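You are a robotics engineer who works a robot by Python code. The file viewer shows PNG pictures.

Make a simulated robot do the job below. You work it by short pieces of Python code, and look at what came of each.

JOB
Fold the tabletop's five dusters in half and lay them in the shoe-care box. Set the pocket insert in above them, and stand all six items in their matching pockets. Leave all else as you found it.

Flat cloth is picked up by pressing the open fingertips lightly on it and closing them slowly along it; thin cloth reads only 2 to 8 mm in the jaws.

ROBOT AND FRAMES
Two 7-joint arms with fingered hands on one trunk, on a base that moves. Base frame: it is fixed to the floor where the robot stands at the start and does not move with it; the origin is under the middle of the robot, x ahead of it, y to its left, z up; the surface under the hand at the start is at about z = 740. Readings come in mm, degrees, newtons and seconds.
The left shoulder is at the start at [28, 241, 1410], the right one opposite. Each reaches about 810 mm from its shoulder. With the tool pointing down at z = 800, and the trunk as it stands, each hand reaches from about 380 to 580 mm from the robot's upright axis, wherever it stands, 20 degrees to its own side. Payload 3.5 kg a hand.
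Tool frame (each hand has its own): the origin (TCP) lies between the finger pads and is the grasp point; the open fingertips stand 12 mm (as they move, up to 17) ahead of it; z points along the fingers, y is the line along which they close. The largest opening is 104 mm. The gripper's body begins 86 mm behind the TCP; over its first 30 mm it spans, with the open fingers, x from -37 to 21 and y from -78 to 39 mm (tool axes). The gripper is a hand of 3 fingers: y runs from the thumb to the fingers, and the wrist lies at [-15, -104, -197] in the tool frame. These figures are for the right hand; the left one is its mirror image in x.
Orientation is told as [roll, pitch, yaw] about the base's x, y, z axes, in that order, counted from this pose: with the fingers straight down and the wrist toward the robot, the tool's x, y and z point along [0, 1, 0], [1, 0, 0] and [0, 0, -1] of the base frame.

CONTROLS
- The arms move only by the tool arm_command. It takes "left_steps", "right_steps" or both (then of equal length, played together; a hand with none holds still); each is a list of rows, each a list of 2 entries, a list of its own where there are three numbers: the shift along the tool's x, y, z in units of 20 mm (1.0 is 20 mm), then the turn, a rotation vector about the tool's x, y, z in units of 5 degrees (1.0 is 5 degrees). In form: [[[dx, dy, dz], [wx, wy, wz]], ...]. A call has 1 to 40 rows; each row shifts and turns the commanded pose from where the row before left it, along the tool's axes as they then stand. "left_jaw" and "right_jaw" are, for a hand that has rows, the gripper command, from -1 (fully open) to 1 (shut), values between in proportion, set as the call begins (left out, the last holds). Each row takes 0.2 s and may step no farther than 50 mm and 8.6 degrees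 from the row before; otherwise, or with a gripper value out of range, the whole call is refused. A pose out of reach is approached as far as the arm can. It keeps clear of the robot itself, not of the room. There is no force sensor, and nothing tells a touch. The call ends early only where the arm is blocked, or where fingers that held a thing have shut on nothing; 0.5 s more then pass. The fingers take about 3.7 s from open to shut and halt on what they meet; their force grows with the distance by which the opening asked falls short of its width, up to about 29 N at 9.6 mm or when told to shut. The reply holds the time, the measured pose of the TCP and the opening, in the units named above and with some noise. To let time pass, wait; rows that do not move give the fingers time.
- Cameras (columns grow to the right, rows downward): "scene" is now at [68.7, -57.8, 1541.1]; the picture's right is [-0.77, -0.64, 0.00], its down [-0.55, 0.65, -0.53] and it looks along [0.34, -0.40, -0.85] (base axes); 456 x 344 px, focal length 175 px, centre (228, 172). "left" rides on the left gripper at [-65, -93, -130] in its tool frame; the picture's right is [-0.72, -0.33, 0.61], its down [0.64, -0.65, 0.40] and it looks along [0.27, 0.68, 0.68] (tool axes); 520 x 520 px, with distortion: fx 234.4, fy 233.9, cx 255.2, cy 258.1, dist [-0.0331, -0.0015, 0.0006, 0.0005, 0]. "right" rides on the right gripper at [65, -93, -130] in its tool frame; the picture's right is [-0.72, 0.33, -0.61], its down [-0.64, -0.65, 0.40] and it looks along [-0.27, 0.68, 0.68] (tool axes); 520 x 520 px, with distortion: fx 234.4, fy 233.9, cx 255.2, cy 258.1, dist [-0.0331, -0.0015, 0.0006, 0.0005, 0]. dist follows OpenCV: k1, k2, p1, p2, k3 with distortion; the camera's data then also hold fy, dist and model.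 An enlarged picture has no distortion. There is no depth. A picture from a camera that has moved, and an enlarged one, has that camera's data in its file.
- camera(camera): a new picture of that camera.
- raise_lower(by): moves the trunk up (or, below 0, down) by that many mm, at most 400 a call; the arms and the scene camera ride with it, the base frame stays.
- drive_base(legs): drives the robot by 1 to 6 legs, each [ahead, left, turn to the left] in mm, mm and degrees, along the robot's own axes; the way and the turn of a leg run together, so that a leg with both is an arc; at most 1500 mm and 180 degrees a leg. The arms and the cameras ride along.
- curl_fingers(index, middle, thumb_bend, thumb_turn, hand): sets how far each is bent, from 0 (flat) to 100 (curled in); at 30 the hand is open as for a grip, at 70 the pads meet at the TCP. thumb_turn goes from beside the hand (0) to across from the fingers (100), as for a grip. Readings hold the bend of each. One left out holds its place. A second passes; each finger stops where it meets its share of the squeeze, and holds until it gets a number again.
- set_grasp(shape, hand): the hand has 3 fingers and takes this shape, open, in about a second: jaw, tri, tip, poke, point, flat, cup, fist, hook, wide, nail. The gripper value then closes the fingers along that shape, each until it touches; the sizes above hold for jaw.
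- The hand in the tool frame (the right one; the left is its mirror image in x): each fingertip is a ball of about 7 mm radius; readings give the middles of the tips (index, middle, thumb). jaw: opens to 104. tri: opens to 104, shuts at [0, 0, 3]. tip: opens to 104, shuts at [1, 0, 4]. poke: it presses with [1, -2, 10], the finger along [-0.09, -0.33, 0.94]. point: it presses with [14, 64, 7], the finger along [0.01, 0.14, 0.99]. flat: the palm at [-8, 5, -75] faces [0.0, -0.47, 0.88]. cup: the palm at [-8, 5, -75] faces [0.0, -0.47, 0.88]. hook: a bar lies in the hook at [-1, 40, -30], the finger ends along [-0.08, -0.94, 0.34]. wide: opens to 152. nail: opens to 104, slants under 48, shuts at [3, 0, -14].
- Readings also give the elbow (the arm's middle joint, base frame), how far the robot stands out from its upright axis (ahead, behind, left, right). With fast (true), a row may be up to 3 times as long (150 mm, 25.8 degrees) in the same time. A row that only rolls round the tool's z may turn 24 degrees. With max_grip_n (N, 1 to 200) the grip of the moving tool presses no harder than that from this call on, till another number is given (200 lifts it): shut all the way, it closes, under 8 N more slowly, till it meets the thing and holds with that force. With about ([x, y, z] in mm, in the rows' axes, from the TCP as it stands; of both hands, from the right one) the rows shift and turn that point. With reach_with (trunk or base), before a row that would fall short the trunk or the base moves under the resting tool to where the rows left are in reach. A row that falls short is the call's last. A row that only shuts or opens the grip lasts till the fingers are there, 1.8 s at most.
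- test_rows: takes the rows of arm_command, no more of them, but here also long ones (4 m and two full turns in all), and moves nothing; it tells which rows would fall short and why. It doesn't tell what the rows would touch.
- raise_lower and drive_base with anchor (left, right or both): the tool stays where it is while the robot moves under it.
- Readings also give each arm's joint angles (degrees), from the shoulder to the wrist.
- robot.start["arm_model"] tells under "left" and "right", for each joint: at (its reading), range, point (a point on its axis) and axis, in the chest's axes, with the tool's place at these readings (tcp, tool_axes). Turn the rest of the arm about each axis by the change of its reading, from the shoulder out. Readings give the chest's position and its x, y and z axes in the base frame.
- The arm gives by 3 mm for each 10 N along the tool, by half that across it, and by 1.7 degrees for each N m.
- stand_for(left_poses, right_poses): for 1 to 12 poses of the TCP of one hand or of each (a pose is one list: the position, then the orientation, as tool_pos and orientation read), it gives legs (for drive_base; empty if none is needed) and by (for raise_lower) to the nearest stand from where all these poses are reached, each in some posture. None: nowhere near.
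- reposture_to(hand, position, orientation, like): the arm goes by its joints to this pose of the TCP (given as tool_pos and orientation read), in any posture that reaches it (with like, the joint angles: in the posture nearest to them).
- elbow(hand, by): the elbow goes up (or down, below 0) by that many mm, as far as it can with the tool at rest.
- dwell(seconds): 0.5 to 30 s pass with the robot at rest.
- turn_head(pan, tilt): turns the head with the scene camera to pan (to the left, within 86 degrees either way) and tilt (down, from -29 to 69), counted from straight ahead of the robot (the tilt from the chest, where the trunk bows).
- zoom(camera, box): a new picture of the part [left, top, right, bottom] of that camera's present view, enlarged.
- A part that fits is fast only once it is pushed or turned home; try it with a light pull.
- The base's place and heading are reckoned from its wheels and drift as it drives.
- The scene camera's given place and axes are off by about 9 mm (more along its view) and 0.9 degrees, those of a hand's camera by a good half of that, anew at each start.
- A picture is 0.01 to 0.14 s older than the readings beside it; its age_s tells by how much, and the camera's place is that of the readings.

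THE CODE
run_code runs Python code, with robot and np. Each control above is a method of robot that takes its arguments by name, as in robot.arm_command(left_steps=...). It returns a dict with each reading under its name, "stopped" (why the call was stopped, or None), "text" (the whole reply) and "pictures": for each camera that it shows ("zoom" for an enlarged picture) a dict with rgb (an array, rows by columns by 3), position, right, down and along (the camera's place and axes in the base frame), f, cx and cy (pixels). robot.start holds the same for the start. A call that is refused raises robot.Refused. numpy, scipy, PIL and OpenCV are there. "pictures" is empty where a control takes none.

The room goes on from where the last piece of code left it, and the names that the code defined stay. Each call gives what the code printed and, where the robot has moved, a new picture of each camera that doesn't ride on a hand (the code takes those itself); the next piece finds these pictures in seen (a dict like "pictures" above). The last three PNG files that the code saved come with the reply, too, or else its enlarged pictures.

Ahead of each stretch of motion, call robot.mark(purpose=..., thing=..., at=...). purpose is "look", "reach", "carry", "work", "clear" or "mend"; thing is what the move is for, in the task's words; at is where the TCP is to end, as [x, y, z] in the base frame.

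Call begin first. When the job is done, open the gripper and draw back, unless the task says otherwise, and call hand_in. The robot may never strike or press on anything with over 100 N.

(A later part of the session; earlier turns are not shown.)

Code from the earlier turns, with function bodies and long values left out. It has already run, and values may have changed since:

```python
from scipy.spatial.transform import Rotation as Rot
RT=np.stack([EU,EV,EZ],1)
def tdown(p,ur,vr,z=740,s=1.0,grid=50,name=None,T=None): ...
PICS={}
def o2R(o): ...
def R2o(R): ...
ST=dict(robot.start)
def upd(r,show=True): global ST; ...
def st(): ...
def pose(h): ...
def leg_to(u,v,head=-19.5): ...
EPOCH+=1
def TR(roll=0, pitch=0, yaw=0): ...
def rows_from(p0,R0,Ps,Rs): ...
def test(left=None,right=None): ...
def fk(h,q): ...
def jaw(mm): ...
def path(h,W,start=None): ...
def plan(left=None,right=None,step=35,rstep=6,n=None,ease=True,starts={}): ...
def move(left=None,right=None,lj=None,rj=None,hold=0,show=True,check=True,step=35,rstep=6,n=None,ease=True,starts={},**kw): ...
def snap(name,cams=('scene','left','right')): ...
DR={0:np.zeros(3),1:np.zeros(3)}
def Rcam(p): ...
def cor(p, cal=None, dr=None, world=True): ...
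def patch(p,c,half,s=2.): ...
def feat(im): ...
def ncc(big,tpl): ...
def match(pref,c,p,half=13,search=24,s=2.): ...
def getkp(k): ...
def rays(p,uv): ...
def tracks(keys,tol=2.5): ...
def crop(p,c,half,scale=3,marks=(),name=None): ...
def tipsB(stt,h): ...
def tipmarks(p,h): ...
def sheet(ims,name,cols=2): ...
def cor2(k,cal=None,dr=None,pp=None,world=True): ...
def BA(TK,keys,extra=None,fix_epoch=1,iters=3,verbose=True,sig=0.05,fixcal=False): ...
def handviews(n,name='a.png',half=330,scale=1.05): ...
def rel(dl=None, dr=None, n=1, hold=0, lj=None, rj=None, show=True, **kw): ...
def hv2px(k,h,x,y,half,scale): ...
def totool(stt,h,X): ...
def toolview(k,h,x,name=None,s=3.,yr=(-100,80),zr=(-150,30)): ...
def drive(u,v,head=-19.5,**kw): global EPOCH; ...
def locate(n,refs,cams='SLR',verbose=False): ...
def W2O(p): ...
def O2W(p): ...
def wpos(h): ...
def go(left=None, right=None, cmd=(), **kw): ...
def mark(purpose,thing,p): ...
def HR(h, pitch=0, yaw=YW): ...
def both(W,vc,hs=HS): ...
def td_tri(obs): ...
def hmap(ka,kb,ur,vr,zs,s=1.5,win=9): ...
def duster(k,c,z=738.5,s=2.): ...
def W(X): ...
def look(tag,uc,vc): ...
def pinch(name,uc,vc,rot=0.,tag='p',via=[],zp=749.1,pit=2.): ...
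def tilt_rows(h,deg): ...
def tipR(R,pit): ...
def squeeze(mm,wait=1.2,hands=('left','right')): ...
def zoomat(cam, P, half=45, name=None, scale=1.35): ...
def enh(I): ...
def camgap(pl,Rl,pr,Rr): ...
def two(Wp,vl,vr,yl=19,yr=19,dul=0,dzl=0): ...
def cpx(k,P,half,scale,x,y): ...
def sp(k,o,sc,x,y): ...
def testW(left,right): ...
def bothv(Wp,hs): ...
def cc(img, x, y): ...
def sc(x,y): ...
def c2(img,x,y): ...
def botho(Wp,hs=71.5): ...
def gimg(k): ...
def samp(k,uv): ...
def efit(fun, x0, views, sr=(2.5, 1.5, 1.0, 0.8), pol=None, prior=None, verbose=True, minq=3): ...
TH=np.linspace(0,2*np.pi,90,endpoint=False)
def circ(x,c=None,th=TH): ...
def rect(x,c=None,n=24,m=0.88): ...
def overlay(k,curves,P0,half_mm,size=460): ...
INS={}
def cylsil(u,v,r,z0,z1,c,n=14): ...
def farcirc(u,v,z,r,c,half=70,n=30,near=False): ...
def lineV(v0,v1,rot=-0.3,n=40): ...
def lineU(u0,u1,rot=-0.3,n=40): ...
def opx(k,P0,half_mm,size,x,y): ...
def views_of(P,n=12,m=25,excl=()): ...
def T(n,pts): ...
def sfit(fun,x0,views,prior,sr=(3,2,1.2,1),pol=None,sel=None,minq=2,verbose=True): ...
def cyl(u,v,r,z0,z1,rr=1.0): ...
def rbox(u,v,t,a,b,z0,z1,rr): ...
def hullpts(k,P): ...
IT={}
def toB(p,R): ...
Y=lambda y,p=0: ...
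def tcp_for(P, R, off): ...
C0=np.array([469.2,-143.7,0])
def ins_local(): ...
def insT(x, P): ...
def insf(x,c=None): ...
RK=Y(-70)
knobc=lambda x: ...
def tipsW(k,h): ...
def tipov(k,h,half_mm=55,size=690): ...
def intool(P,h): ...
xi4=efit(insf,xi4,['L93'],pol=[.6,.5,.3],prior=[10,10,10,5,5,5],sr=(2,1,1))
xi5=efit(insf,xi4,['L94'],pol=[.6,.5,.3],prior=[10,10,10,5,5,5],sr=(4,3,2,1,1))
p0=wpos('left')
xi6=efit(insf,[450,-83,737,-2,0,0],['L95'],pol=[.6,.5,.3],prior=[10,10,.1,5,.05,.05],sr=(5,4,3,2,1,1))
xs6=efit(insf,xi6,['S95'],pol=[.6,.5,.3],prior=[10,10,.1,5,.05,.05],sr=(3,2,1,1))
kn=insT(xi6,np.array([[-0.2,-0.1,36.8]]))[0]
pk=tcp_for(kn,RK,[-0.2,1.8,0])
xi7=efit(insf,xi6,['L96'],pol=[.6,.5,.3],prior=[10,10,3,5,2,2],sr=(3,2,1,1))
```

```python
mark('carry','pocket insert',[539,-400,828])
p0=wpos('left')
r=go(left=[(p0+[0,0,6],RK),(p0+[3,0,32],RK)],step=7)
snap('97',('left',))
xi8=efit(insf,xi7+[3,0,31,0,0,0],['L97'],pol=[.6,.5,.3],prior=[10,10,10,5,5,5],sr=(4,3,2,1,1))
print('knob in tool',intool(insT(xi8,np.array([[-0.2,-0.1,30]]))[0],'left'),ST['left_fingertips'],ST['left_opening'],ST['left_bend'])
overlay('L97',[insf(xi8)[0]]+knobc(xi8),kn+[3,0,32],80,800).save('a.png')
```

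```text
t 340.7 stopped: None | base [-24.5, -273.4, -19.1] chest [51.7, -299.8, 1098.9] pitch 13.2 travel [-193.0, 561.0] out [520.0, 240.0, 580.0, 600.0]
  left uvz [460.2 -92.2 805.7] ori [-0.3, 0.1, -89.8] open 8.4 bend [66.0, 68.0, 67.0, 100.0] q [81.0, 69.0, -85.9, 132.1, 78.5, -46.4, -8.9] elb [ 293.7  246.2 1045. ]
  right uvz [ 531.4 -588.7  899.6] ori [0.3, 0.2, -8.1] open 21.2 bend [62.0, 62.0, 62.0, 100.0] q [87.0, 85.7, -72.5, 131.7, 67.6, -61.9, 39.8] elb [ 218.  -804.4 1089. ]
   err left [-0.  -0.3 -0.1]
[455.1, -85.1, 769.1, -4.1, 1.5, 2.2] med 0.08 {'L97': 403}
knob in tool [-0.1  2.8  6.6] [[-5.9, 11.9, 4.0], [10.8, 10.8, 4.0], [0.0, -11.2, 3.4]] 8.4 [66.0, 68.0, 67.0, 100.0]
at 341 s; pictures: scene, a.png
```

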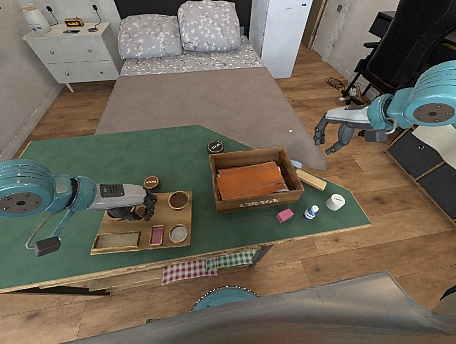

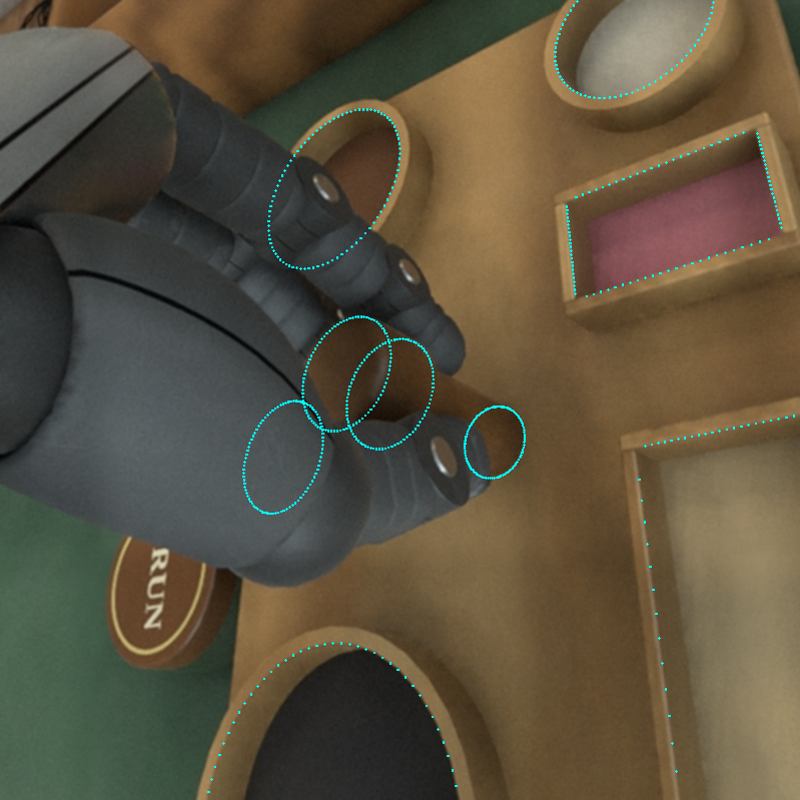

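```python
def hand_world(h):
    p,R=pose(h);Z=Rot.from_rotvec([0,0,np.radians(DR[EPOCH][2])]).as_matrix()
    return wpos(h),RT.T@Z@R     # position and axes in world table axes
def ins_rel(x,h='left'):
    p,R=hand_world(h);Rm=Rot.from_euler('zyx',x[3:6],degrees=True).as_matrix()
    return R.T@(np.array(x[:3])-p),R.T@Rm
def hand_for(relp,P,yaw):
    t,Rr=relp;R=Rot.from_euler('z',yaw,degrees=True).as_matrix()@Rr.T
    return (np.array(P,float)-R@t,RT@R)
rp=ins_rel(xi8)
Wp=[hand_for(rp,[480,-105,812],-2.5),hand_for(rp,[508,-175,831],-1),hand_for(rp,[535,-330,832],-0.2),hand_for(rp,[540.3,-398.7,824],-0.2)]
print([np.round(w[0],1) for w in Wp])
r=go(left=Wp,step=20)
snap('98')
xl=efit(insf,[540.3,-398.7,824,-0.2,0,0],['L98'],pol=[.6,.5,.3],prior=[10,10,10,5,5,5],sr=(4,3,2,1,1))
xr=efit(insf,xl,['R98'],pol=[.6,.5,.3],prior=[10,10,10,5,5,5],sr=(3,2,1,1))
xs=efit(insf,xl,['S98'],pol=[.6,.5,.3],prior=[10,10,1,5,.5,.5],sr=(3,2,1,1))
print('knob in tool',intool(insT(xl,np.array([[-0.2,-0.1,30]]))[0],'left'),ST['left_fingertips'],ST['left_opening'],ST['left_bend'])
boxc=[rect([540.3,-398.7,809,163,240,-0.3],m=1,n=80)[0],rect([540.3,-398.7,737,175,252,-0.3],m=1,n=80)[0]]
plate=lambda x:insT(x,rect([0,0,3.5,158,234,-0.1],m=1,n=60)[0])
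sheet([overlay(k,boxc+[plate(x)],[520,-399,815],170,690) for k,x in(('L98',xl),('R98',xr),('S98',xs))],'a.png')
```

```text
[array([ 478.7, -102.2,  848.5]), array([ 506.7, -172.2,  867.5]), array([ 533.6, -327.2,  868.5]), array([ 538.9, -395.9,  860.5])]
t 345.2 stopped: None | base [-24.5, -273.4, -19.1] chest [51.2, -299.6, 1100.0] pitch 13.2 travel [-193.0, 561.0] out [520.0, 240.0, 310.0, 600.0]
  left uvz [ 541.  -405.3  860.6] ori [0.4, -2.6, -86.3] open 8.4 bend [66.0, 68.0, 67.0, 100.0] q [91.9, 6.4, -85.3, 94.1, 63.6, -57.4, 23.9] elb [ 465.3  -19.8 1038. ]
  right uvz [ 531.4 -588.7  899.6] ori [0.3, 0.2, -8.0] open 21.2 bend [62.0, 62.0, 62.0, 100.0] q [86.9, 85.6, -72.6, 131.6, 67.4, -61.7, 39.9] elb [ 218.  -804.4 1089. ]
   err left [-0.9 -0.2  0.1]
[539.0, -399.1, 823.9, -0.7, -0.2, -0.5] med 0.08 {'L98': 405}
[541.0, -398.8, 823.1, -0.9, 0.1, -0.7] med 0.08 {'R98': 415}
[541.0, -398.4, 823.3, -0.9, 0.0, -0.7] med 0.16 {'S98': 430}
knob in tool [-0.6  2.6  6.8] [[-5.9, 11.9, 4.0], [11.0, 10.8, 2.4], [-0.5, -12.4, 3.2]] 8.4 [66.0, 68.0, 67.0, 100.0]
at 345 s; pictures: scene, a.png
```

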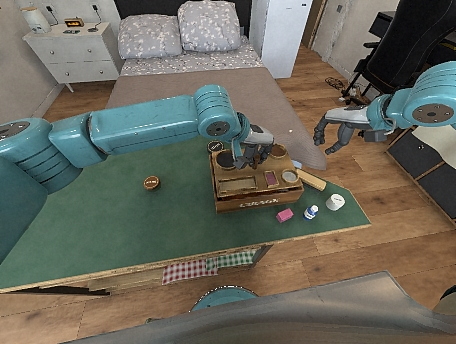

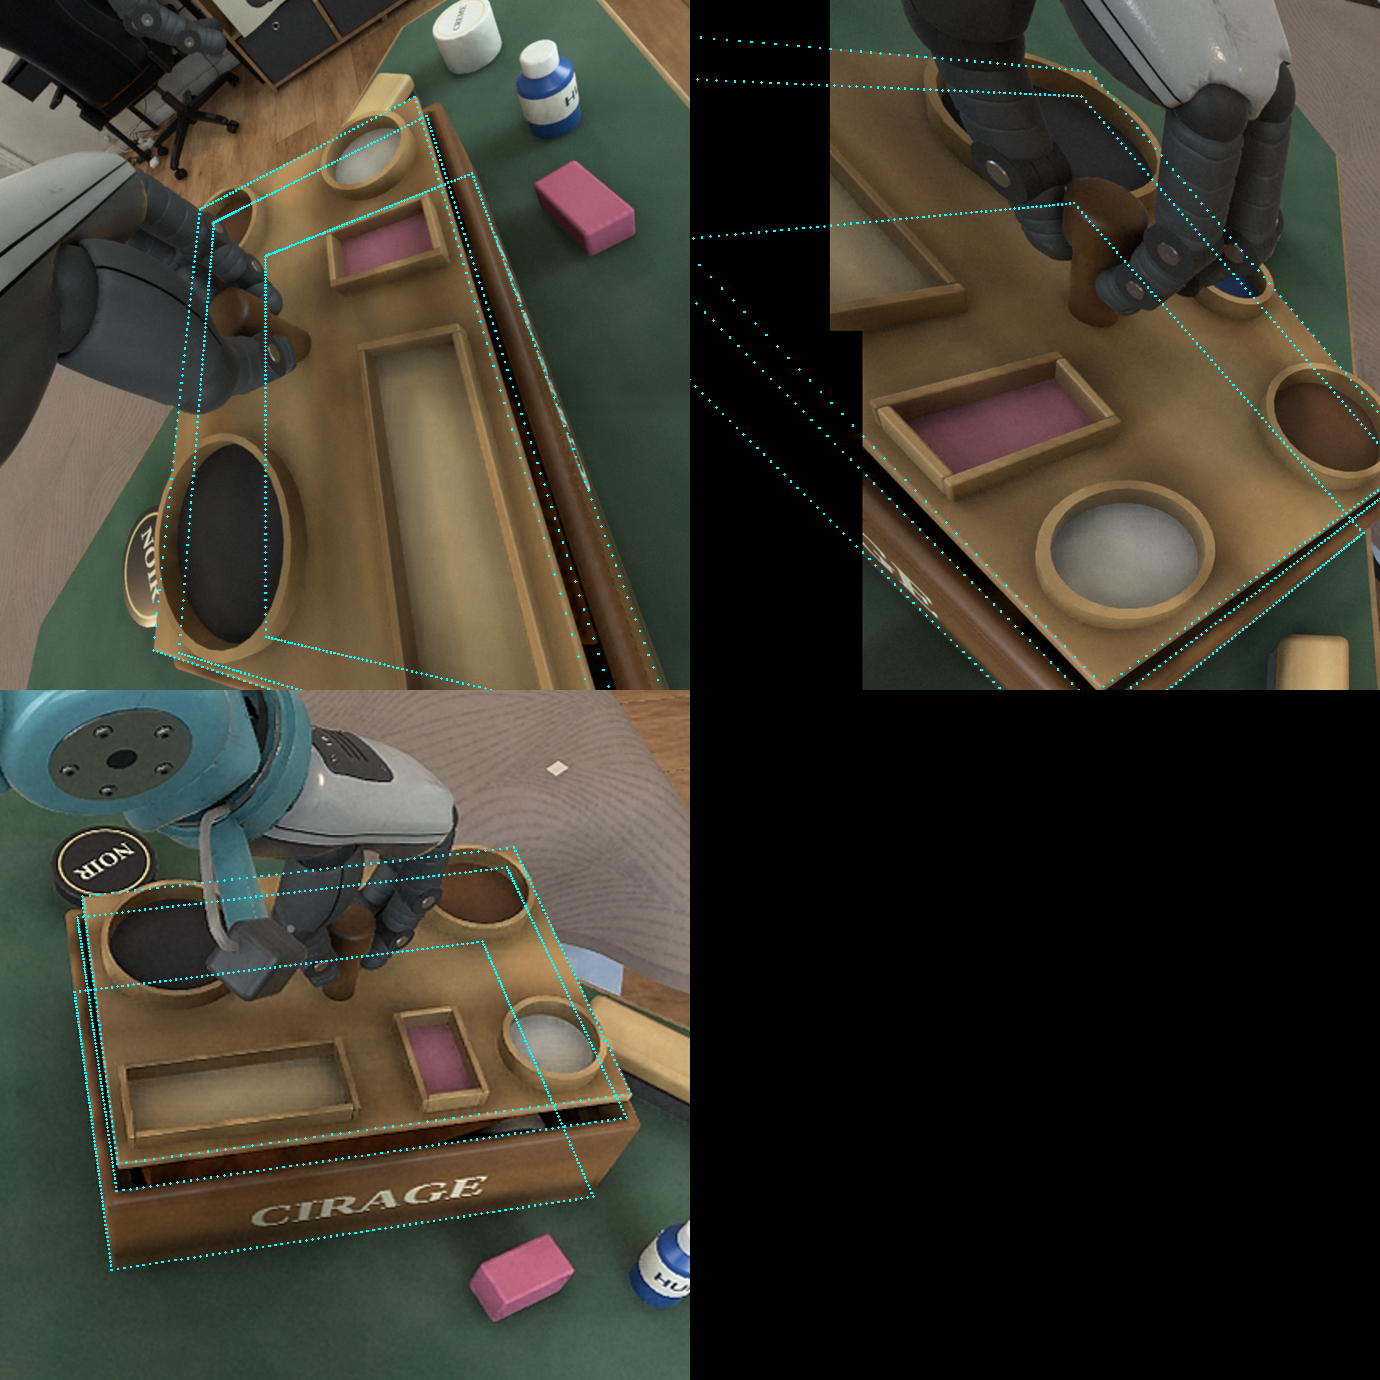

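```python
xa=np.array([541.0,-398.6,823.3,-0.85,0.0,-0.65]);rp=ins_rel(xa)
r=go(left=[hand_for(rp,[540.2,-398.7,815],-0.2),hand_for(rp,[540.2,-398.7,803],-0.2)],step=5)
snap('99')
xl=efit(insf,[538.3,-399,803,-0.2,0,0],['L99'],pol=[.6,.5,.3],prior=[10,10,10,5,5,5],sr=(4,3,2,1,1))
xr=efit(insf,xl,['R99'],pol=[.6,.5,.3],prior=[10,10,10,5,5,5],sr=(3,2,1,1))
sheet([overlay(k,boxc[:1],[520,-399,805],150,690) for k,x in(('R99',xr),('S99',xr))],'a.png')
```

```text
t 347.1 stopped: None | base [-24.5, -273.4, -19.1] chest [51.3, -299.7, 1100.0] pitch 13.2 travel [-193.0, 561.0] out [520.0, 240.0, 300.0, 600.0]
  left uvz [ 540.5 -405.7  840.4] ori [0.8, -1.9, -85.4] open 8.8 bend [67.0, 69.0, 66.0, 100.0] q [90.0, 5.8, -86.8, 93.3, 60.8, -56.8, 25.2] elb [ 463.1  -22.7 1028. ]
  right uvz [ 531.4 -588.7  899.6] ori [0.3, 0.2, -8.1] open 21.2 bend [62.0, 62.0, 62.0, 100.0] q [86.9, 85.6, -72.7, 131.6, 67.4, -61.7, 39.9] elb [ 218.  -804.4 1089. ]
   err left [0.4 0.1 0.1]
[539.0, -398.7, 803.4, 0.2, -0.3, -0.1] med 0.07 {'L99': 401}
[540.9, -398.6, 803.1, 0.3, -0.3, 0.2] med 0.09 {'R99': 405}
at 347 s; pictures: scene, a.png
```

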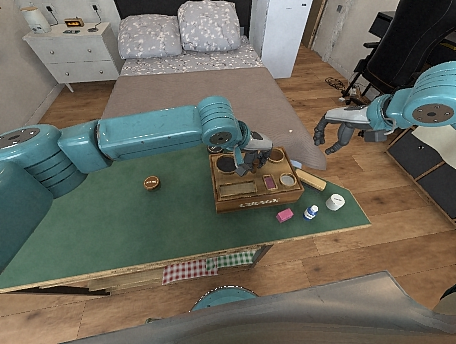

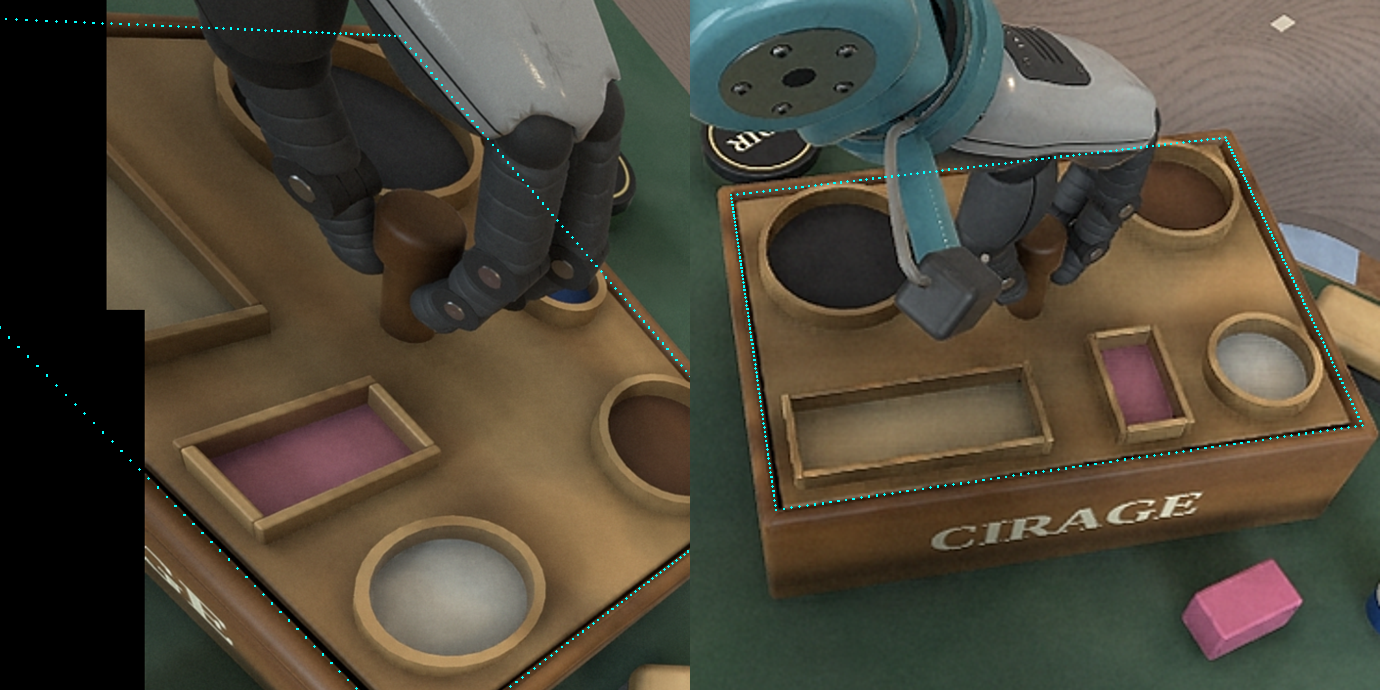

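```python
xa=np.array([540.9,-398.6,803.2,0.25,-0.3,0.0]);rp=ins_rel(xa)
w=hand_for(rp,[540.3,-398.7,791.3],-0.1)
r=go(left=[w],step=4)
snap('100',('right',))
xr=efit(insf,[540.3,-398.7,792,0,0,0],['R100'],pol=[.6,.5,.3],prior=[10,10,10,5,5,5],sr=(3,2,1,1))
print(wpos('left'))
```

```text
t 348.6 stopped: None | base [-24.5, -273.4, -19.1] chest [51.1, -299.5, 1100.0] pitch 13.2 travel [-193.0, 561.0] out [520.0, 240.0, 300.0, 600.0]
  left uvz [ 540.5 -405.5  829.5] ori [0.6, -1.9, -85.7] open 9.6 bend [67.0, 68.0, 66.0, 100.0] q [88.8, 5.8, -87.3, 92.6, 60.2, -55.8, 24.4] elb [ 462.2  -23.  1022. ]
  right uvz [ 531.3 -588.6  899.7] ori [0.3, 0.2, -8.1] open 21.2 bend [62.0, 62.0, 62.0, 100.0] q [86.8, 85.6, -72.7, 131.6, 67.4, -61.7, 39.9] elb [ 218.  -804.4 1089. ]
   err left [0.3 0.3 1. ]
[540.5, -398.5, 792.6, -0.8, -0.0, 0.0] med 0.09 {'R100': 389}
[ 537.5 -396.4  829.5]
at 349 s; pictures: scene, 3540_zoom.png, 3541_zoom.png, 3542_zoom.png
```

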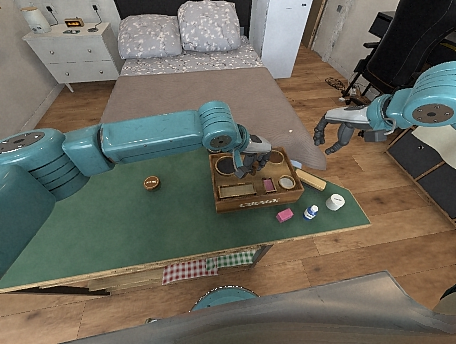

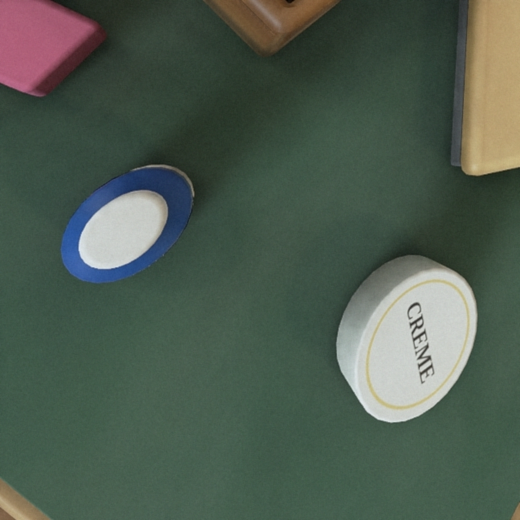

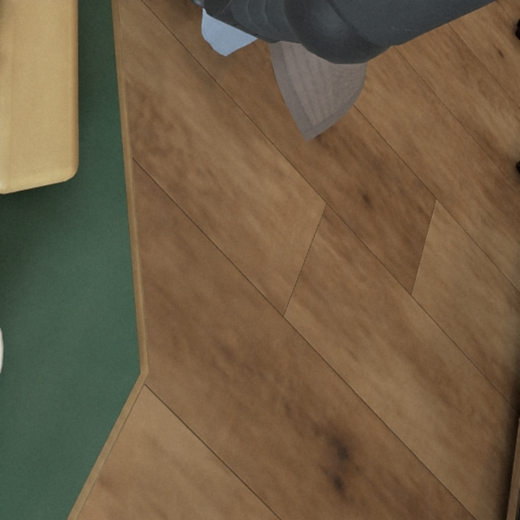

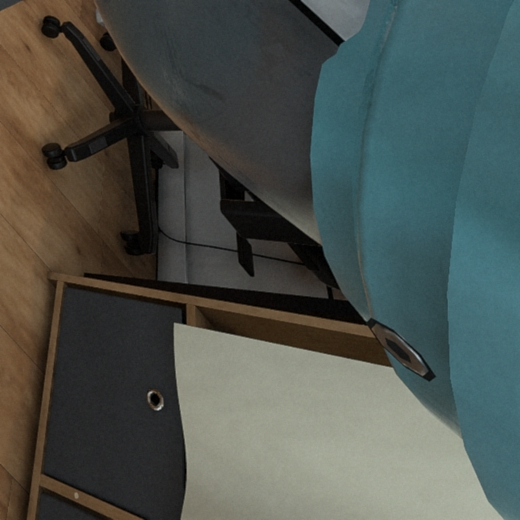

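```python
mark('clear','pocket insert',[545,-392,880])
p0,R0_=hand_world('left');Rn=RT@R0_
r=go(left=[(p0+[0,0,0.5],Rn)],lj=jaw(36),hold=3)
r=go(left=[(p0+[0,0,25],Rn),(p0+[4,2,48],Y(-64))],step=16)
EL=np.array([-1.6,1.5,0])   # left kinematics minus world
RB=Y(-50);pb=tcp_for([709,-302.7,763],RB,[2,0.3,0])+EL;print(pb)
mark('reach','black tin NOIR',pb)
r=go(left=[([620,-350,878],Y(-57)),(pb+[-10,-4,85],RB),(pb+[0,0,45],RB)],cmd=('left',),lj=jaw(86),step=28)
snap('101')
xb=efit(circ,IT['black_ring'],['L101'],pol=[-.6,-.6,-.2],prior=[5,5,.05,.05],sr=(3,2,1,1))
XI=efit(insf,xr,['S101','R101'],pol=[.6,.5,.3],prior=[10,10,10,5,5,5],sr=(2,1,1))
print('tin in tool',intool(xb[:3],'left'),ST['left_opening'])
sheet([overlay('L101',[circ(xb)[0]],xb[:3],90,690),overlay('S101',[insf(XI)[0]],[560,-380,805],170,690)],'a.png')
```

```text
t 350.5 stopped: None | base [-24.5, -273.4, -19.1] chest [51.2, -299.6, 1100.0] pitch 13.2 travel [-193.0, 561.0] out [520.0, 240.0, 300.0, 600.0]
  left uvz [ 540.5 -405.5  828.7] ori [0.6, -1.8, -85.7] open 36.4 bend [56.0, 57.0, 55.0, 100.0] q [88.8, 5.8, -87.4, 92.6, 60.1, -55.8, 24.5] elb [ 462.2  -23.  1021. ]
  right uvz [ 531.3 -588.7  899.7] ori [0.3, 0.2, -8.1] open 21.2 bend [62.0, 62.0, 62.0, 100.0] q [86.9, 85.6, -72.7, 131.6, 67.4, -61.7, 39.9] elb [ 218.  -804.4 1089. ]
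   err left [ 0.  -0.  -1.3]
t 352.0 stopped: None | base [-24.5, -273.4, -19.1] chest [51.1, -299.7, 1100.0] pitch 13.2 travel [-193.0, 561.0] out [520.0, 240.0, 300.0, 600.0]
  left uvz [ 544.  -403.9  878. ] ori [0.0, 0.2, -84.0] open 36.4 bend [56.0, 57.0, 55.0, 100.0] q [93.9, 4.7, -83.3, 92.2, 66.2, -62.2, 24.9] elb [ 467.4  -28.6 1050. ]
  right uvz [ 531.3 -588.7  899.7] ori [0.3, 0.2, -8.1] open 21.2 bend [62.0, 62.0, 62.0, 100.0] q [86.8, 85.6, -72.7, 131.6, 67.4, -61.7, 39.9] elb [ 218.  -804.4 1089. ]
   err left [-0.5 -0.3  0.5]
[ 705.7 -302.3  763. ]
t 354.7 stopped: None | base [-24.5, -273.4, -19.1] chest [51.4, -299.7, 1099.5] pitch 13.2 travel [-193.0, 561.0] out [700.0, 240.0, 320.0, 600.0]
  left uvz [ 708.9 -312.9  807.6] ori [-0.3, 0.1, -69.8] open 88.4 bend [37.0, 37.0, 36.0, 98.0] q [88.7, 6.3, -82.1, 59.1, 73.3, -51.0, 2.3] elb [ 462.1  -19.9 1023. ]
  right uvz [ 531.3 -588.6  899.8] ori [0.3, 0.2, -8.0] open 21.2 bend [62.0, 62.0, 62.0, 100.0] q [86.9, 85.6, -72.6, 131.7, 67.5, -61.8, 39.8] elb [ 218.  -804.4 1089. ]
   err left [-0.4 -0.3 -0.4]
[706.9, -303.3, 760.4, 28.4] med 0.06 {'L101': 85}
[540.8, -398.5, 792.2, -0.8, -0.1, 0.0] med 0.17 {'S101': 544, 'R101': 486}
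tin in tool [ 1.1  1.7 47.2] 88.4
at 355 s; pictures: scene, a.png
```

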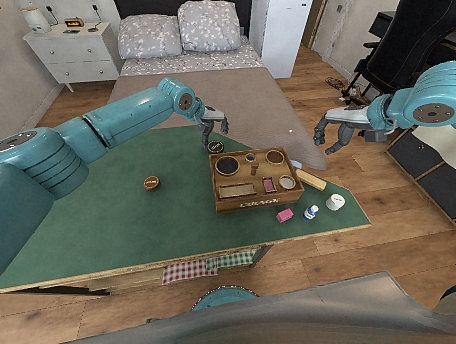

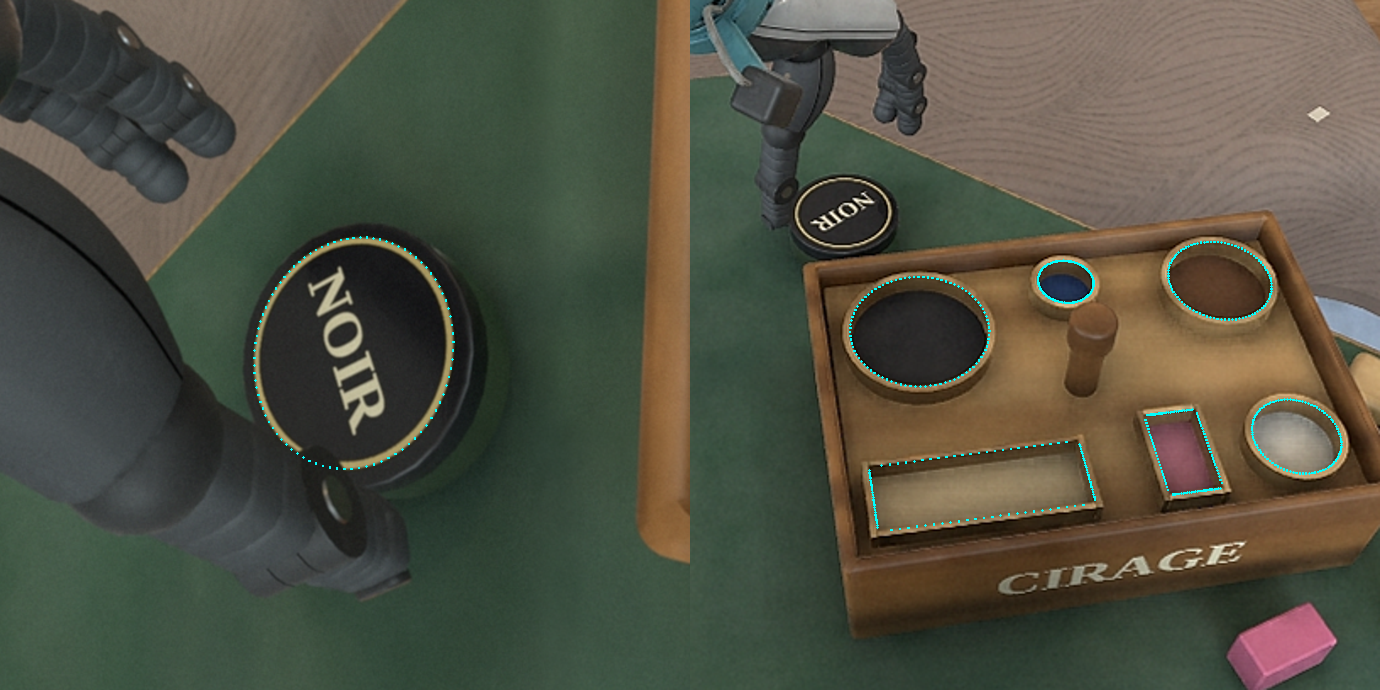

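```python
pb=tcp_for([xb[0],xb[1],763],RB,[0.4,1.8,0])
r=go(left=[(pb,RB)],step=16)
r=rel([0,0,0.01],None,lj=jaw(57),hold=3,max_grip_n=12)
print(ST['left_opening'],ST['left_bend'])
snap('102',('left',))
xb2=efit(circ,xb,['L102'],pol=[-.6,-.6,-.2],prior=[5,5,2,.02],sr=(3,2,1,1))
print('tin in tool',intool(xb2[:3],'left'))
overlay('L102',[circ(xb2)[0]],xb2[:3],70,800).save('a.png')
```

```text
t 356.1 stopped: None | base [-24.5, -273.4, -19.1] chest [51.4, -299.7, 1099.5] pitch 13.2 travel [-193.0, 561.0] out [700.0, 240.0, 310.0, 600.0]
  left uvz [ 709.2 -312.   763.7] ori [0.5, 0.1, -69.8] open 88.4 bend [37.0, 37.0, 36.0, 98.0] q [84.4, 4.8, -82.9, 55.2, 71.0, -46.8, 0.0] elb [ 455.7  -28.5 1001. ]
  right uvz [ 531.3 -588.7  899.7] ori [0.3, 0.2, -8.1] open 21.2 bend [62.0, 62.0, 62.0, 100.0] q [86.9, 85.6, -72.6, 131.7, 67.5, -61.8, 39.8] elb [ 218.  -804.4 1089. ]
   err left [0.1 0.6 0.7]
t 358.2 stopped: None | base [-24.5, -273.4, -19.1] chest [51.4, -299.7, 1099.5] pitch 13.2 travel [-193.0, 561.0] out [700.0, 240.0, 310.0, 600.0]
  left uvz [ 709.2 -312.   763.8] ori [0.4, 0.0, -69.8] open 59.2 bend [48.0, 48.0, 46.0, 100.0] q [84.4, 4.8, -82.9, 55.2, 71.0, -46.8, 0.0] elb [ 455.7  -28.5 1001. ]
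  right uvz [ 531.3 -588.7  899.7] ori [0.3, 0.2, -8.1] open 21.2 bend [62.0, 62.0, 62.0, 100.0] q [86.9, 85.6, -72.6, 131.7, 67.5, -61.8, 39.8] elb [ 218.  -804.4 1089. ]
  tips [[-5.5, 35.8, 4.0], [12.2, 34.9, 3.5], [-0.3, -38.6, 3.0]] [[6.0, 17.7, 4.6], [-11.2, 18.4, 4.7], [0.3, -18.5, 2.4]]
59.2 [48.0, 48.0, 46.0, 100.0]
[706.0, -301.5, 760.2, 28.4] med 0.03 {'L102': 62}
tin in tool [0.3 0.2 3.6]
at 358 s; pictures: scene, a.png
```

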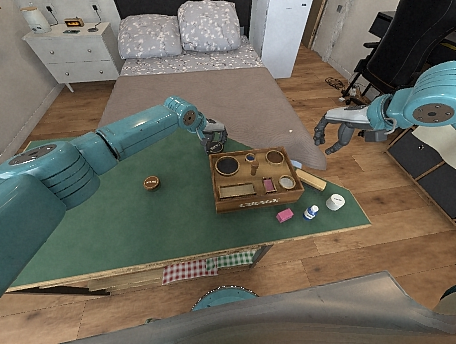

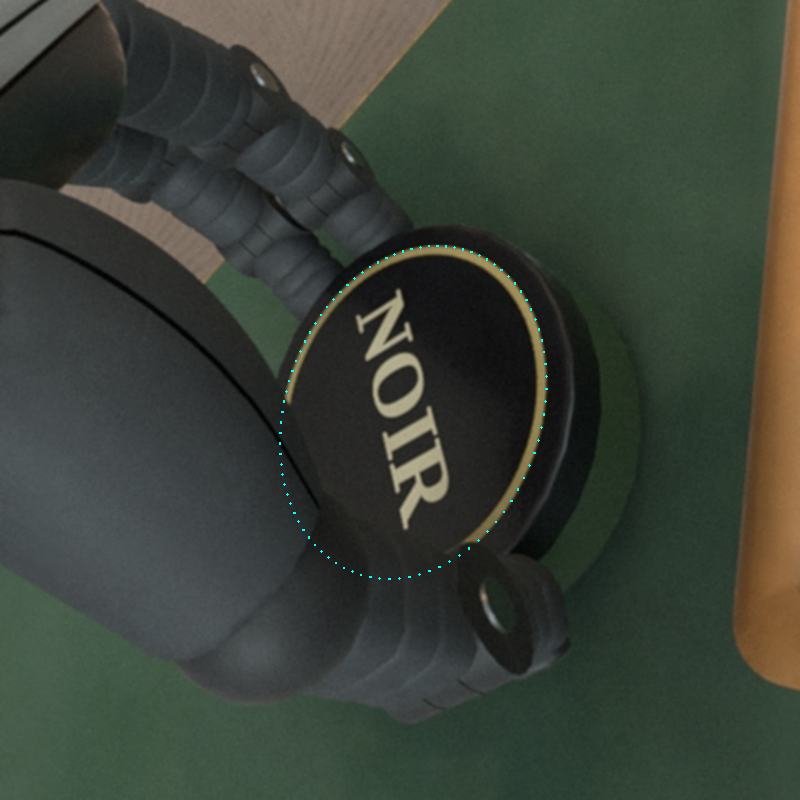

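```python
def circ3(r):
    def f(x,c=None):
        Rm=Rot.from_euler('yx',x[3:5],degrees=True).as_matrix();N=np.stack([np.cos(TH),np.sin(TH),0*TH],1)@Rm.T
        return np.array(x[:3])+r*N,N
    return f
def pocket(x,n,z=15.2):
    c=INS[n];return insT(x,np.array([[c[0]-C0[0],c[1]-C0[1],z]]))[0]
print({n:np.round(pocket(XI,n),1).tolist() for n in('black','brown','blue','white','pink','brush')})
mark('carry','black tin NOIR',pocket(XI,'black')+[0,0,15])
p0=wpos('left')
r=go(left=[(p0+[0,0,6],RB),(p0+[-2,0,28],RB)],step=8)
snap('103',('left',))
xb3=efit(circ3(28.4),list(xb2[:3]+[-2,0,28])+[0,0],['L103'],pol=[-.6,-.6,-.2],prior=[5,5,5,5,5],sr=(3,2,1,1))
print('tin in tool',intool(xb3[:3],'left'),ST['left_opening'])
overlay('L103',[circ3(28.4)(xb3)[0]],xb3[:3],70,800).save('a.png')
```

```text
{'black': [577.4, -325.3, 807.5], 'brown': [585.0, -481.4, 807.5], 'blue': [596.3, -403.6, 807.6], 'white': [488.9, -485.9, 807.3], 'pink': [489.5, -431.8, 807.3], 'brush': [487.0, -337.8, 807.3]}
t 359.9 stopped: None | base [-24.5, -273.4, -19.1] chest [51.4, -299.7, 1099.5] pitch 13.2 travel [-193.0, 561.0] out [700.0, 240.0, 320.0, 600.0]
  left uvz [ 707.7 -312.6  791.9] ori [0.1, -0.3, -70.3] open 59.2 bend [48.0, 48.0, 47.0, 100.0] q [86.5, 6.3, -81.5, 58.9, 71.6, -49.7, 1.3] elb [ 459.   -19.9 1012. ]
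  right uvz [ 531.3 -588.7  899.6] ori [0.3, 0.2, -8.1] open 21.2 bend [62.0, 62.0, 62.0, 100.0] q [86.9, 85.6, -72.6, 131.7, 67.5, -61.8, 39.8] elb [ 218.  -804.4 1089. ]
   err left [ 0.5 -0.6  0.1]
[705.7, -303.0, 787.0, 0.9, -2.2] med 0.06 {'L103': 63}
tin in tool [0.7 1.6 4.9] 59.2
at 360 s; pictures: scene, a.png
```

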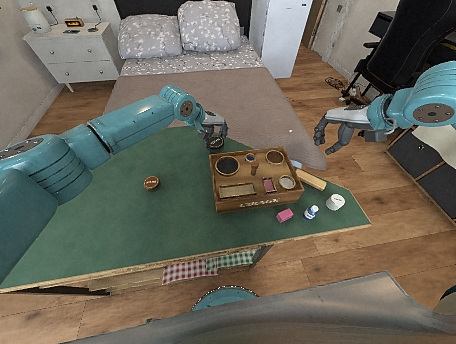

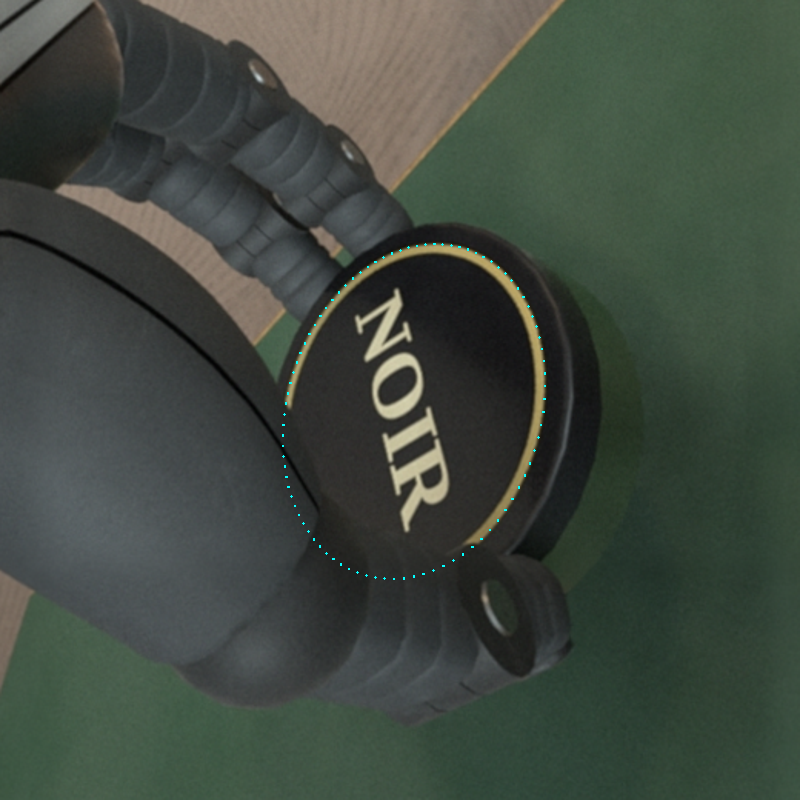

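```python
import inspect
print(wpos('left'), wpos('right'))
print(IT)
print(XI, EL)
```

```text
[ 704.1 -302.2  791.9] [ 529.6 -579.6  899.6]
{'black_ring': array([ 709. , -302.7,  760.4,   28.4]), 'black': array([ 709. , -302.7,   32.8,  750. ,  760.4]), 'brown_ring': array([585.8, -79.8, 759.7,  21.4]), 'brown': array([585.6, -79.8,  24.6, 750. , 759.7]), 'white': array([ 424.2, -629.1,   19. ,  737.6,  773.5]), 'bluecap': array([ 402.4, -537.2,    8. ,  784.4,  795.9]), 'blue': array([ 402.6, -537.3,   13.1,  736.9,  771. ]), 'pink': array([ 411.6, -466.6,  105.2,   38.7,   21.8,  738.5,  762.9]), 'brush': array([ 512.3, -587.7,   45.8,   97.7,   32.9,  751.6,  765.8,    3.9])}
[ 540.8 -398.5  792.2   -0.8   -0.1    0. ] [-1.6  1.5  0. ]
at 360 s; pictures: none, as the robot has not moved
```

```python
print({k:v for k,v in ST.items() if k not in('pictures','arm_model','text')})
pk=pocket(XI,'black');print(pk)
print(testW([([690,-305,850],RB),([pk[0]-1.6,pk[1]+1.5,855],RB),([pk[0]-1.6,pk[1]+1.5,822],RB)],None))
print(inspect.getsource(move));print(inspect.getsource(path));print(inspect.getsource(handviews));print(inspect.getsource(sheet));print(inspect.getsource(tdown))
from PIL import Image
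Image.fromarray(PICS['S103']['rgb']).save('a.png')
Image.fromarray(PICS['L103']['rgb']).save('b.png')
```

```text
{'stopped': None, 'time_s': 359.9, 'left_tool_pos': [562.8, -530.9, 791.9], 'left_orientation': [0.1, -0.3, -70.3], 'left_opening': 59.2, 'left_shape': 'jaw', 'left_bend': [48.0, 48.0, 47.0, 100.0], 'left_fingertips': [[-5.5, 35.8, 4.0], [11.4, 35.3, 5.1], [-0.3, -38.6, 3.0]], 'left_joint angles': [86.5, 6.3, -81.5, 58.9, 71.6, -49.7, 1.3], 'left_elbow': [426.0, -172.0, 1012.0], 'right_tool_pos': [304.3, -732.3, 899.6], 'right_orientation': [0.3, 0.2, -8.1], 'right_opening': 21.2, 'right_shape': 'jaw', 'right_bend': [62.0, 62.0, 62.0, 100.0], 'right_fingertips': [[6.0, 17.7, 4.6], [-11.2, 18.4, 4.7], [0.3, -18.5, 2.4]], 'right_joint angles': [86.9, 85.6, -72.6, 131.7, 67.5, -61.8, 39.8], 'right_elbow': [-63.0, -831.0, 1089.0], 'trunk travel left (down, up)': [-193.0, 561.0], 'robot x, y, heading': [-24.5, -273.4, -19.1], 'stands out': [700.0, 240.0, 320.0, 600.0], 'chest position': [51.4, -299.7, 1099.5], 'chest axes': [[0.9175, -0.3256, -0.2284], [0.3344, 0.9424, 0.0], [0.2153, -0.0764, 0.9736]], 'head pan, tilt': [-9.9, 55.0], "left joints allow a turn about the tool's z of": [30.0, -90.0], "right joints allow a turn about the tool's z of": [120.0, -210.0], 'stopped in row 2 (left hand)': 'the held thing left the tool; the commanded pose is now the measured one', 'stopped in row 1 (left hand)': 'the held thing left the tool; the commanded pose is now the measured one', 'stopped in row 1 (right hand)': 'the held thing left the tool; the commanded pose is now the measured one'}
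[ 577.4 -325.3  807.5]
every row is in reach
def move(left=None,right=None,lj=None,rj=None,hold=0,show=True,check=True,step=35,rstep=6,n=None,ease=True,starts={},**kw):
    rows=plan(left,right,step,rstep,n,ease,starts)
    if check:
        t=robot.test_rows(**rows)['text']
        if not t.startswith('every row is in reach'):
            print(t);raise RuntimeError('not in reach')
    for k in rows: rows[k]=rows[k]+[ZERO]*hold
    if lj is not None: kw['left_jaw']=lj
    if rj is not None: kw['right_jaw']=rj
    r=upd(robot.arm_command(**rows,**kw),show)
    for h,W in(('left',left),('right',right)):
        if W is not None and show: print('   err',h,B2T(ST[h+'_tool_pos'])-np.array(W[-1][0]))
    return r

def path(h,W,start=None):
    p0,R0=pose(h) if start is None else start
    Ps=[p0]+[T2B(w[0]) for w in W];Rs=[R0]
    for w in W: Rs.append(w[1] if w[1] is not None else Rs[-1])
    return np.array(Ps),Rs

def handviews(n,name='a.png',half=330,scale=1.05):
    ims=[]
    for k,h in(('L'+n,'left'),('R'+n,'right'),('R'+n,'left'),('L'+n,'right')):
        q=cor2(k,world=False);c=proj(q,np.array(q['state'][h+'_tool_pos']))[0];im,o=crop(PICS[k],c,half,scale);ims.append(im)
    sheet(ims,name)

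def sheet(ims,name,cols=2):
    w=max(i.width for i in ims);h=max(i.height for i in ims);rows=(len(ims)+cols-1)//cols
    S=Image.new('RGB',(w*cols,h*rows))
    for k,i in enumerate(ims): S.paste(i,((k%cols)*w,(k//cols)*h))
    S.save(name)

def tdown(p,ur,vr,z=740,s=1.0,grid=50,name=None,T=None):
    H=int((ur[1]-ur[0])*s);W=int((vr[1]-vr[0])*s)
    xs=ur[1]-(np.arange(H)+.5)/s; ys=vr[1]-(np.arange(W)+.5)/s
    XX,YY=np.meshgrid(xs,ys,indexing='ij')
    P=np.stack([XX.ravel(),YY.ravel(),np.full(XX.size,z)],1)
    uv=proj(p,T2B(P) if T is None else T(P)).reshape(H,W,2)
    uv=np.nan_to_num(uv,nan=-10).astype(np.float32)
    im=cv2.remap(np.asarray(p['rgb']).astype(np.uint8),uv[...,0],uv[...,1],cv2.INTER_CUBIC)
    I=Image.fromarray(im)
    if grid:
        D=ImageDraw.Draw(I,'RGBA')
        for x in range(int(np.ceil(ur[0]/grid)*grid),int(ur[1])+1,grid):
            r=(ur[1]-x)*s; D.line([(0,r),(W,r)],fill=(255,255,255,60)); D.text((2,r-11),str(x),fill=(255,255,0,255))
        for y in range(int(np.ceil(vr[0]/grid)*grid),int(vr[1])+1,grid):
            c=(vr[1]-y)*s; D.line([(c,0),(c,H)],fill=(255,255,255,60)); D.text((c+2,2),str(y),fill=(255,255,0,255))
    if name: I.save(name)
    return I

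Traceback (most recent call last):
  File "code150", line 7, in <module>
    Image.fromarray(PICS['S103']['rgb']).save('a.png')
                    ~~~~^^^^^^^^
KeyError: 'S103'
at 360 s; pictures: scene
```

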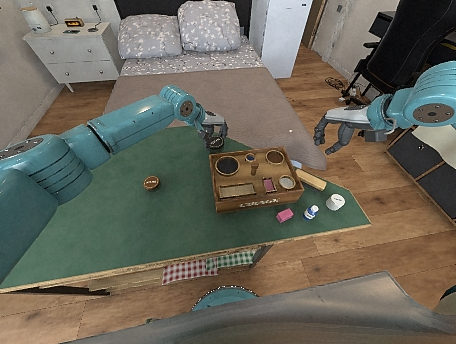

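```python
pk=pocket(XI,'black')
tg=np.array([pk[0]-1.6,pk[1]+1.5,842.])
mark('carry','black polish tin',[tg[0],tg[1],823])
go(left=[([700,-303,825],RB),([668,-309,850],RB),([600,-320,850],RB),(tg,RB)],step=25)
snap('104',('scene','left'))
print(ST['left_opening'],ST['left_fingertips'])
pw,Rw=hand_world('left')
c0=pw+Rw@np.array([0.3,1.0,4])
xr=efit(circ,[c0[0],c0[1],c0[2],28.4],['L104'],pol=[-.6,-.6,-.2],prior=[5,5,5,0.01])
print('ring in tool',intool(xr[:3],'left'))
xi=efit(insf,XI,['L104'],pol=[.6,.5,.3],prior=[5,5,3,1,.3,.3])
print('pocket',pocket(xi,'black'),'ring',xr[:3])
sheet([overlay('L104',[circ(xr)[0],insf(xi)[0]],pk,90,700),overlay('S104',[circ(xr)[0],insf(XI)[0]],pk,130,700)],'a.png')
```

```text
t 362.2 stopped: None | base [-24.5, -273.4, -19.1] chest [51.4, -299.7, 1099.5] pitch 13.2 travel [-193.0, 561.0] out [570.0, 240.0, 350.0, 600.0]
  left uvz [ 579.2 -333.2  842.6] ori [-0.2, 0.1, -69.8] open 58.8 bend [48.0, 48.0, 47.0, 100.0] q [90.7, 15.7, -85.6, 98.7, 57.2, -61.9, 36.9] elb [ 459.6   29.1 1032. ]
  right uvz [ 531.3 -588.7  899.7] ori [0.3, 0.2, -8.1] open 21.2 bend [62.0, 62.0, 62.0, 100.0] q [86.9, 85.6, -72.6, 131.7, 67.5, -61.8, 39.8] elb [ 218.  -804.4 1089. ]
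   err left [-0.1  0.1  0.6]
58.8 [[-5.5, 35.8, 4.0], [11.4, 35.3, 5.1], [-0.3, -38.6, 3.0]]
[578.3, -324.9, 836.4, 28.4] med 0.20 {'L104': 63}
ring in tool [1.3 2.6 6.2]
[539.0, -399.1, 792.9, -0.8, 0.0, -0.2] med 0.12 {'L104': 482}
pocket [ 575.7 -325.9  807.9] ring [ 578.3 -324.9  836.4]
at 362 s; pictures: scene, a.png
```

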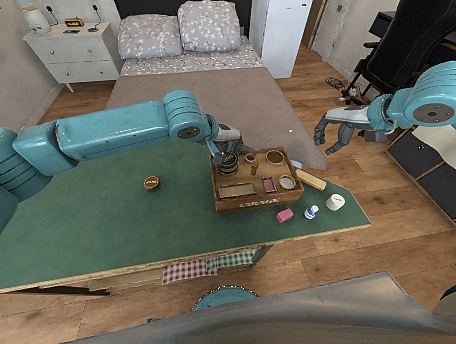

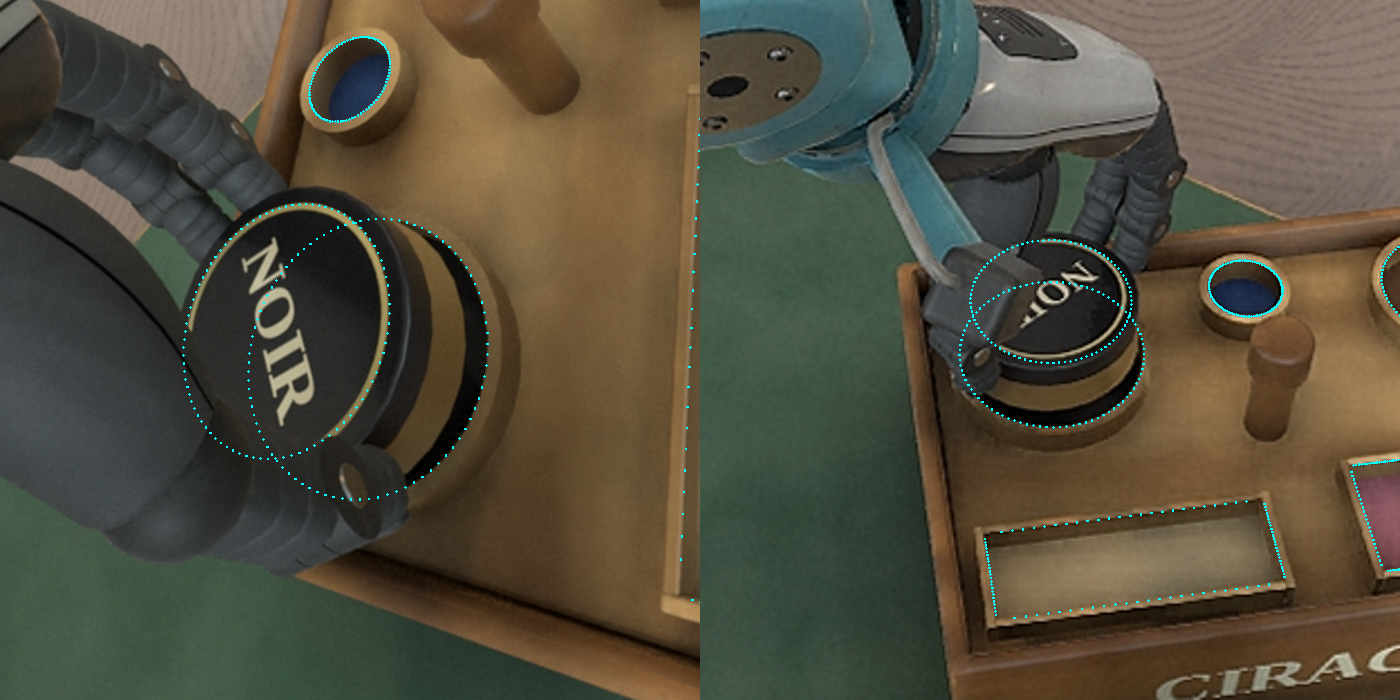

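```python
def relfit(tag,name,r,zs,c0,cams='LS',pol=[-.6,-.6,-.2]):
    out={}
    for c in cams:
        k=c+tag
        xi=efit(insf,XI,[k],pol=[.6,.5,.3],prior=[5,5,.05,1,.05,.05],verbose=False)
        pk=pocket(xi,name)
        for z in zs:
            xr=efit(circ,[c0[0],c0[1],z,r],[k],pol=pol,prior=[5,5,.01,1],verbose=False)
            print(k,'z',z,'ring-pocket',np.round(xr[:2]-pk[:2],1),'r %.1f'%xr[3],'ins',np.round(xi[:4],1))
relfit('104','black',28.4,[836,838,840],[578,-325])
```

```text
L104 z 836 ring-pocket [2.9 1. ] r 28.5 ins [ 539.  -399.1  792.9   -0.8]
L104 z 838 ring-pocket [1.3 1.4] r 28.1 ins [ 539.  -399.1  792.9   -0.8]
L104 z 840 ring-pocket [-0.4  1.8] r 27.6 ins [ 539.  -399.1  792.9   -0.8]
S104 z 836 ring-pocket [3.5 1.2] r 28.2 ins [ 540.4 -397.9  793.1   -0.7]
S104 z 838 ring-pocket [1.8 1.4] r 28.1 ins [ 540.4 -397.9  793.1   -0.7]
S104 z 840 ring-pocket [0.1 1.7] r 27.9 ins [ 540.4 -397.9  793.1   -0.7]
at 362 s; pictures: none, as the robot has not moved
```

```python
tg2=np.array([tg[0]-0.4,tg[1]-1.6,823.2])
go(left=[([tg2[0],tg2[1],837],RB),(tg2,RB)],step=6,cmd=('left',))
snap('105',('scene','left'))
print(ST['left_opening'],ST['left_fingertips'])
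relfit('105','black',28.4,[819.2,820.5],[577,-325])
sheet([overlay('L105',[],pk,90,700),overlay('S105',[],pk,100,700)],'a.png')
```

```text
t 363.9 stopped: None | base [-24.5, -273.4, -19.1] chest [51.3, -299.7, 1099.5] pitch 13.2 travel [-193.0, 561.0] out [570.0, 240.0, 350.0, 600.0]
  left uvz [ 579.4 -334.8  824.5] ori [-0.2, 0.0, -69.8] open 59.2 bend [48.0, 49.0, 47.0, 100.0] q [88.7, 15.4, -86.5, 97.7, 55.1, -60.3, 36.8] elb [ 457.2   27.2 1022. ]
  right uvz [ 531.3 -588.7  899.7] ori [0.3, 0.2, -8.1] open 21.2 bend [62.0, 62.0, 62.0, 100.0] q [86.9, 85.6, -72.6, 131.7, 67.5, -61.8, 39.8] elb [ 218.  -804.4 1089. ]
   err left [0.4 0.  1.3]
59.2 [[-5.5, 35.8, 4.0], [11.4, 35.3, 5.1], [-0.3, -38.6, 3.0]]
L105 z 819.2 ring-pocket [1.8 0.2] r 28.9 ins [ 538.8 -399.1  793.    -0.8]
L105 z 820.5 ring-pocket [0.7 0.5] r 28.6 ins [ 538.8 -399.1  793.    -0.8]
S105 z 819.2 ring-pocket [1.8 0.2] r 28.6 ins [ 540.6 -398.1  792.9   -0.7]
S105 z 820.5 ring-pocket [0.8 0.4] r 28.5 ins [ 540.6 -398.1  792.9   -0.7]
at 364 s; pictures: scene, a.png
```

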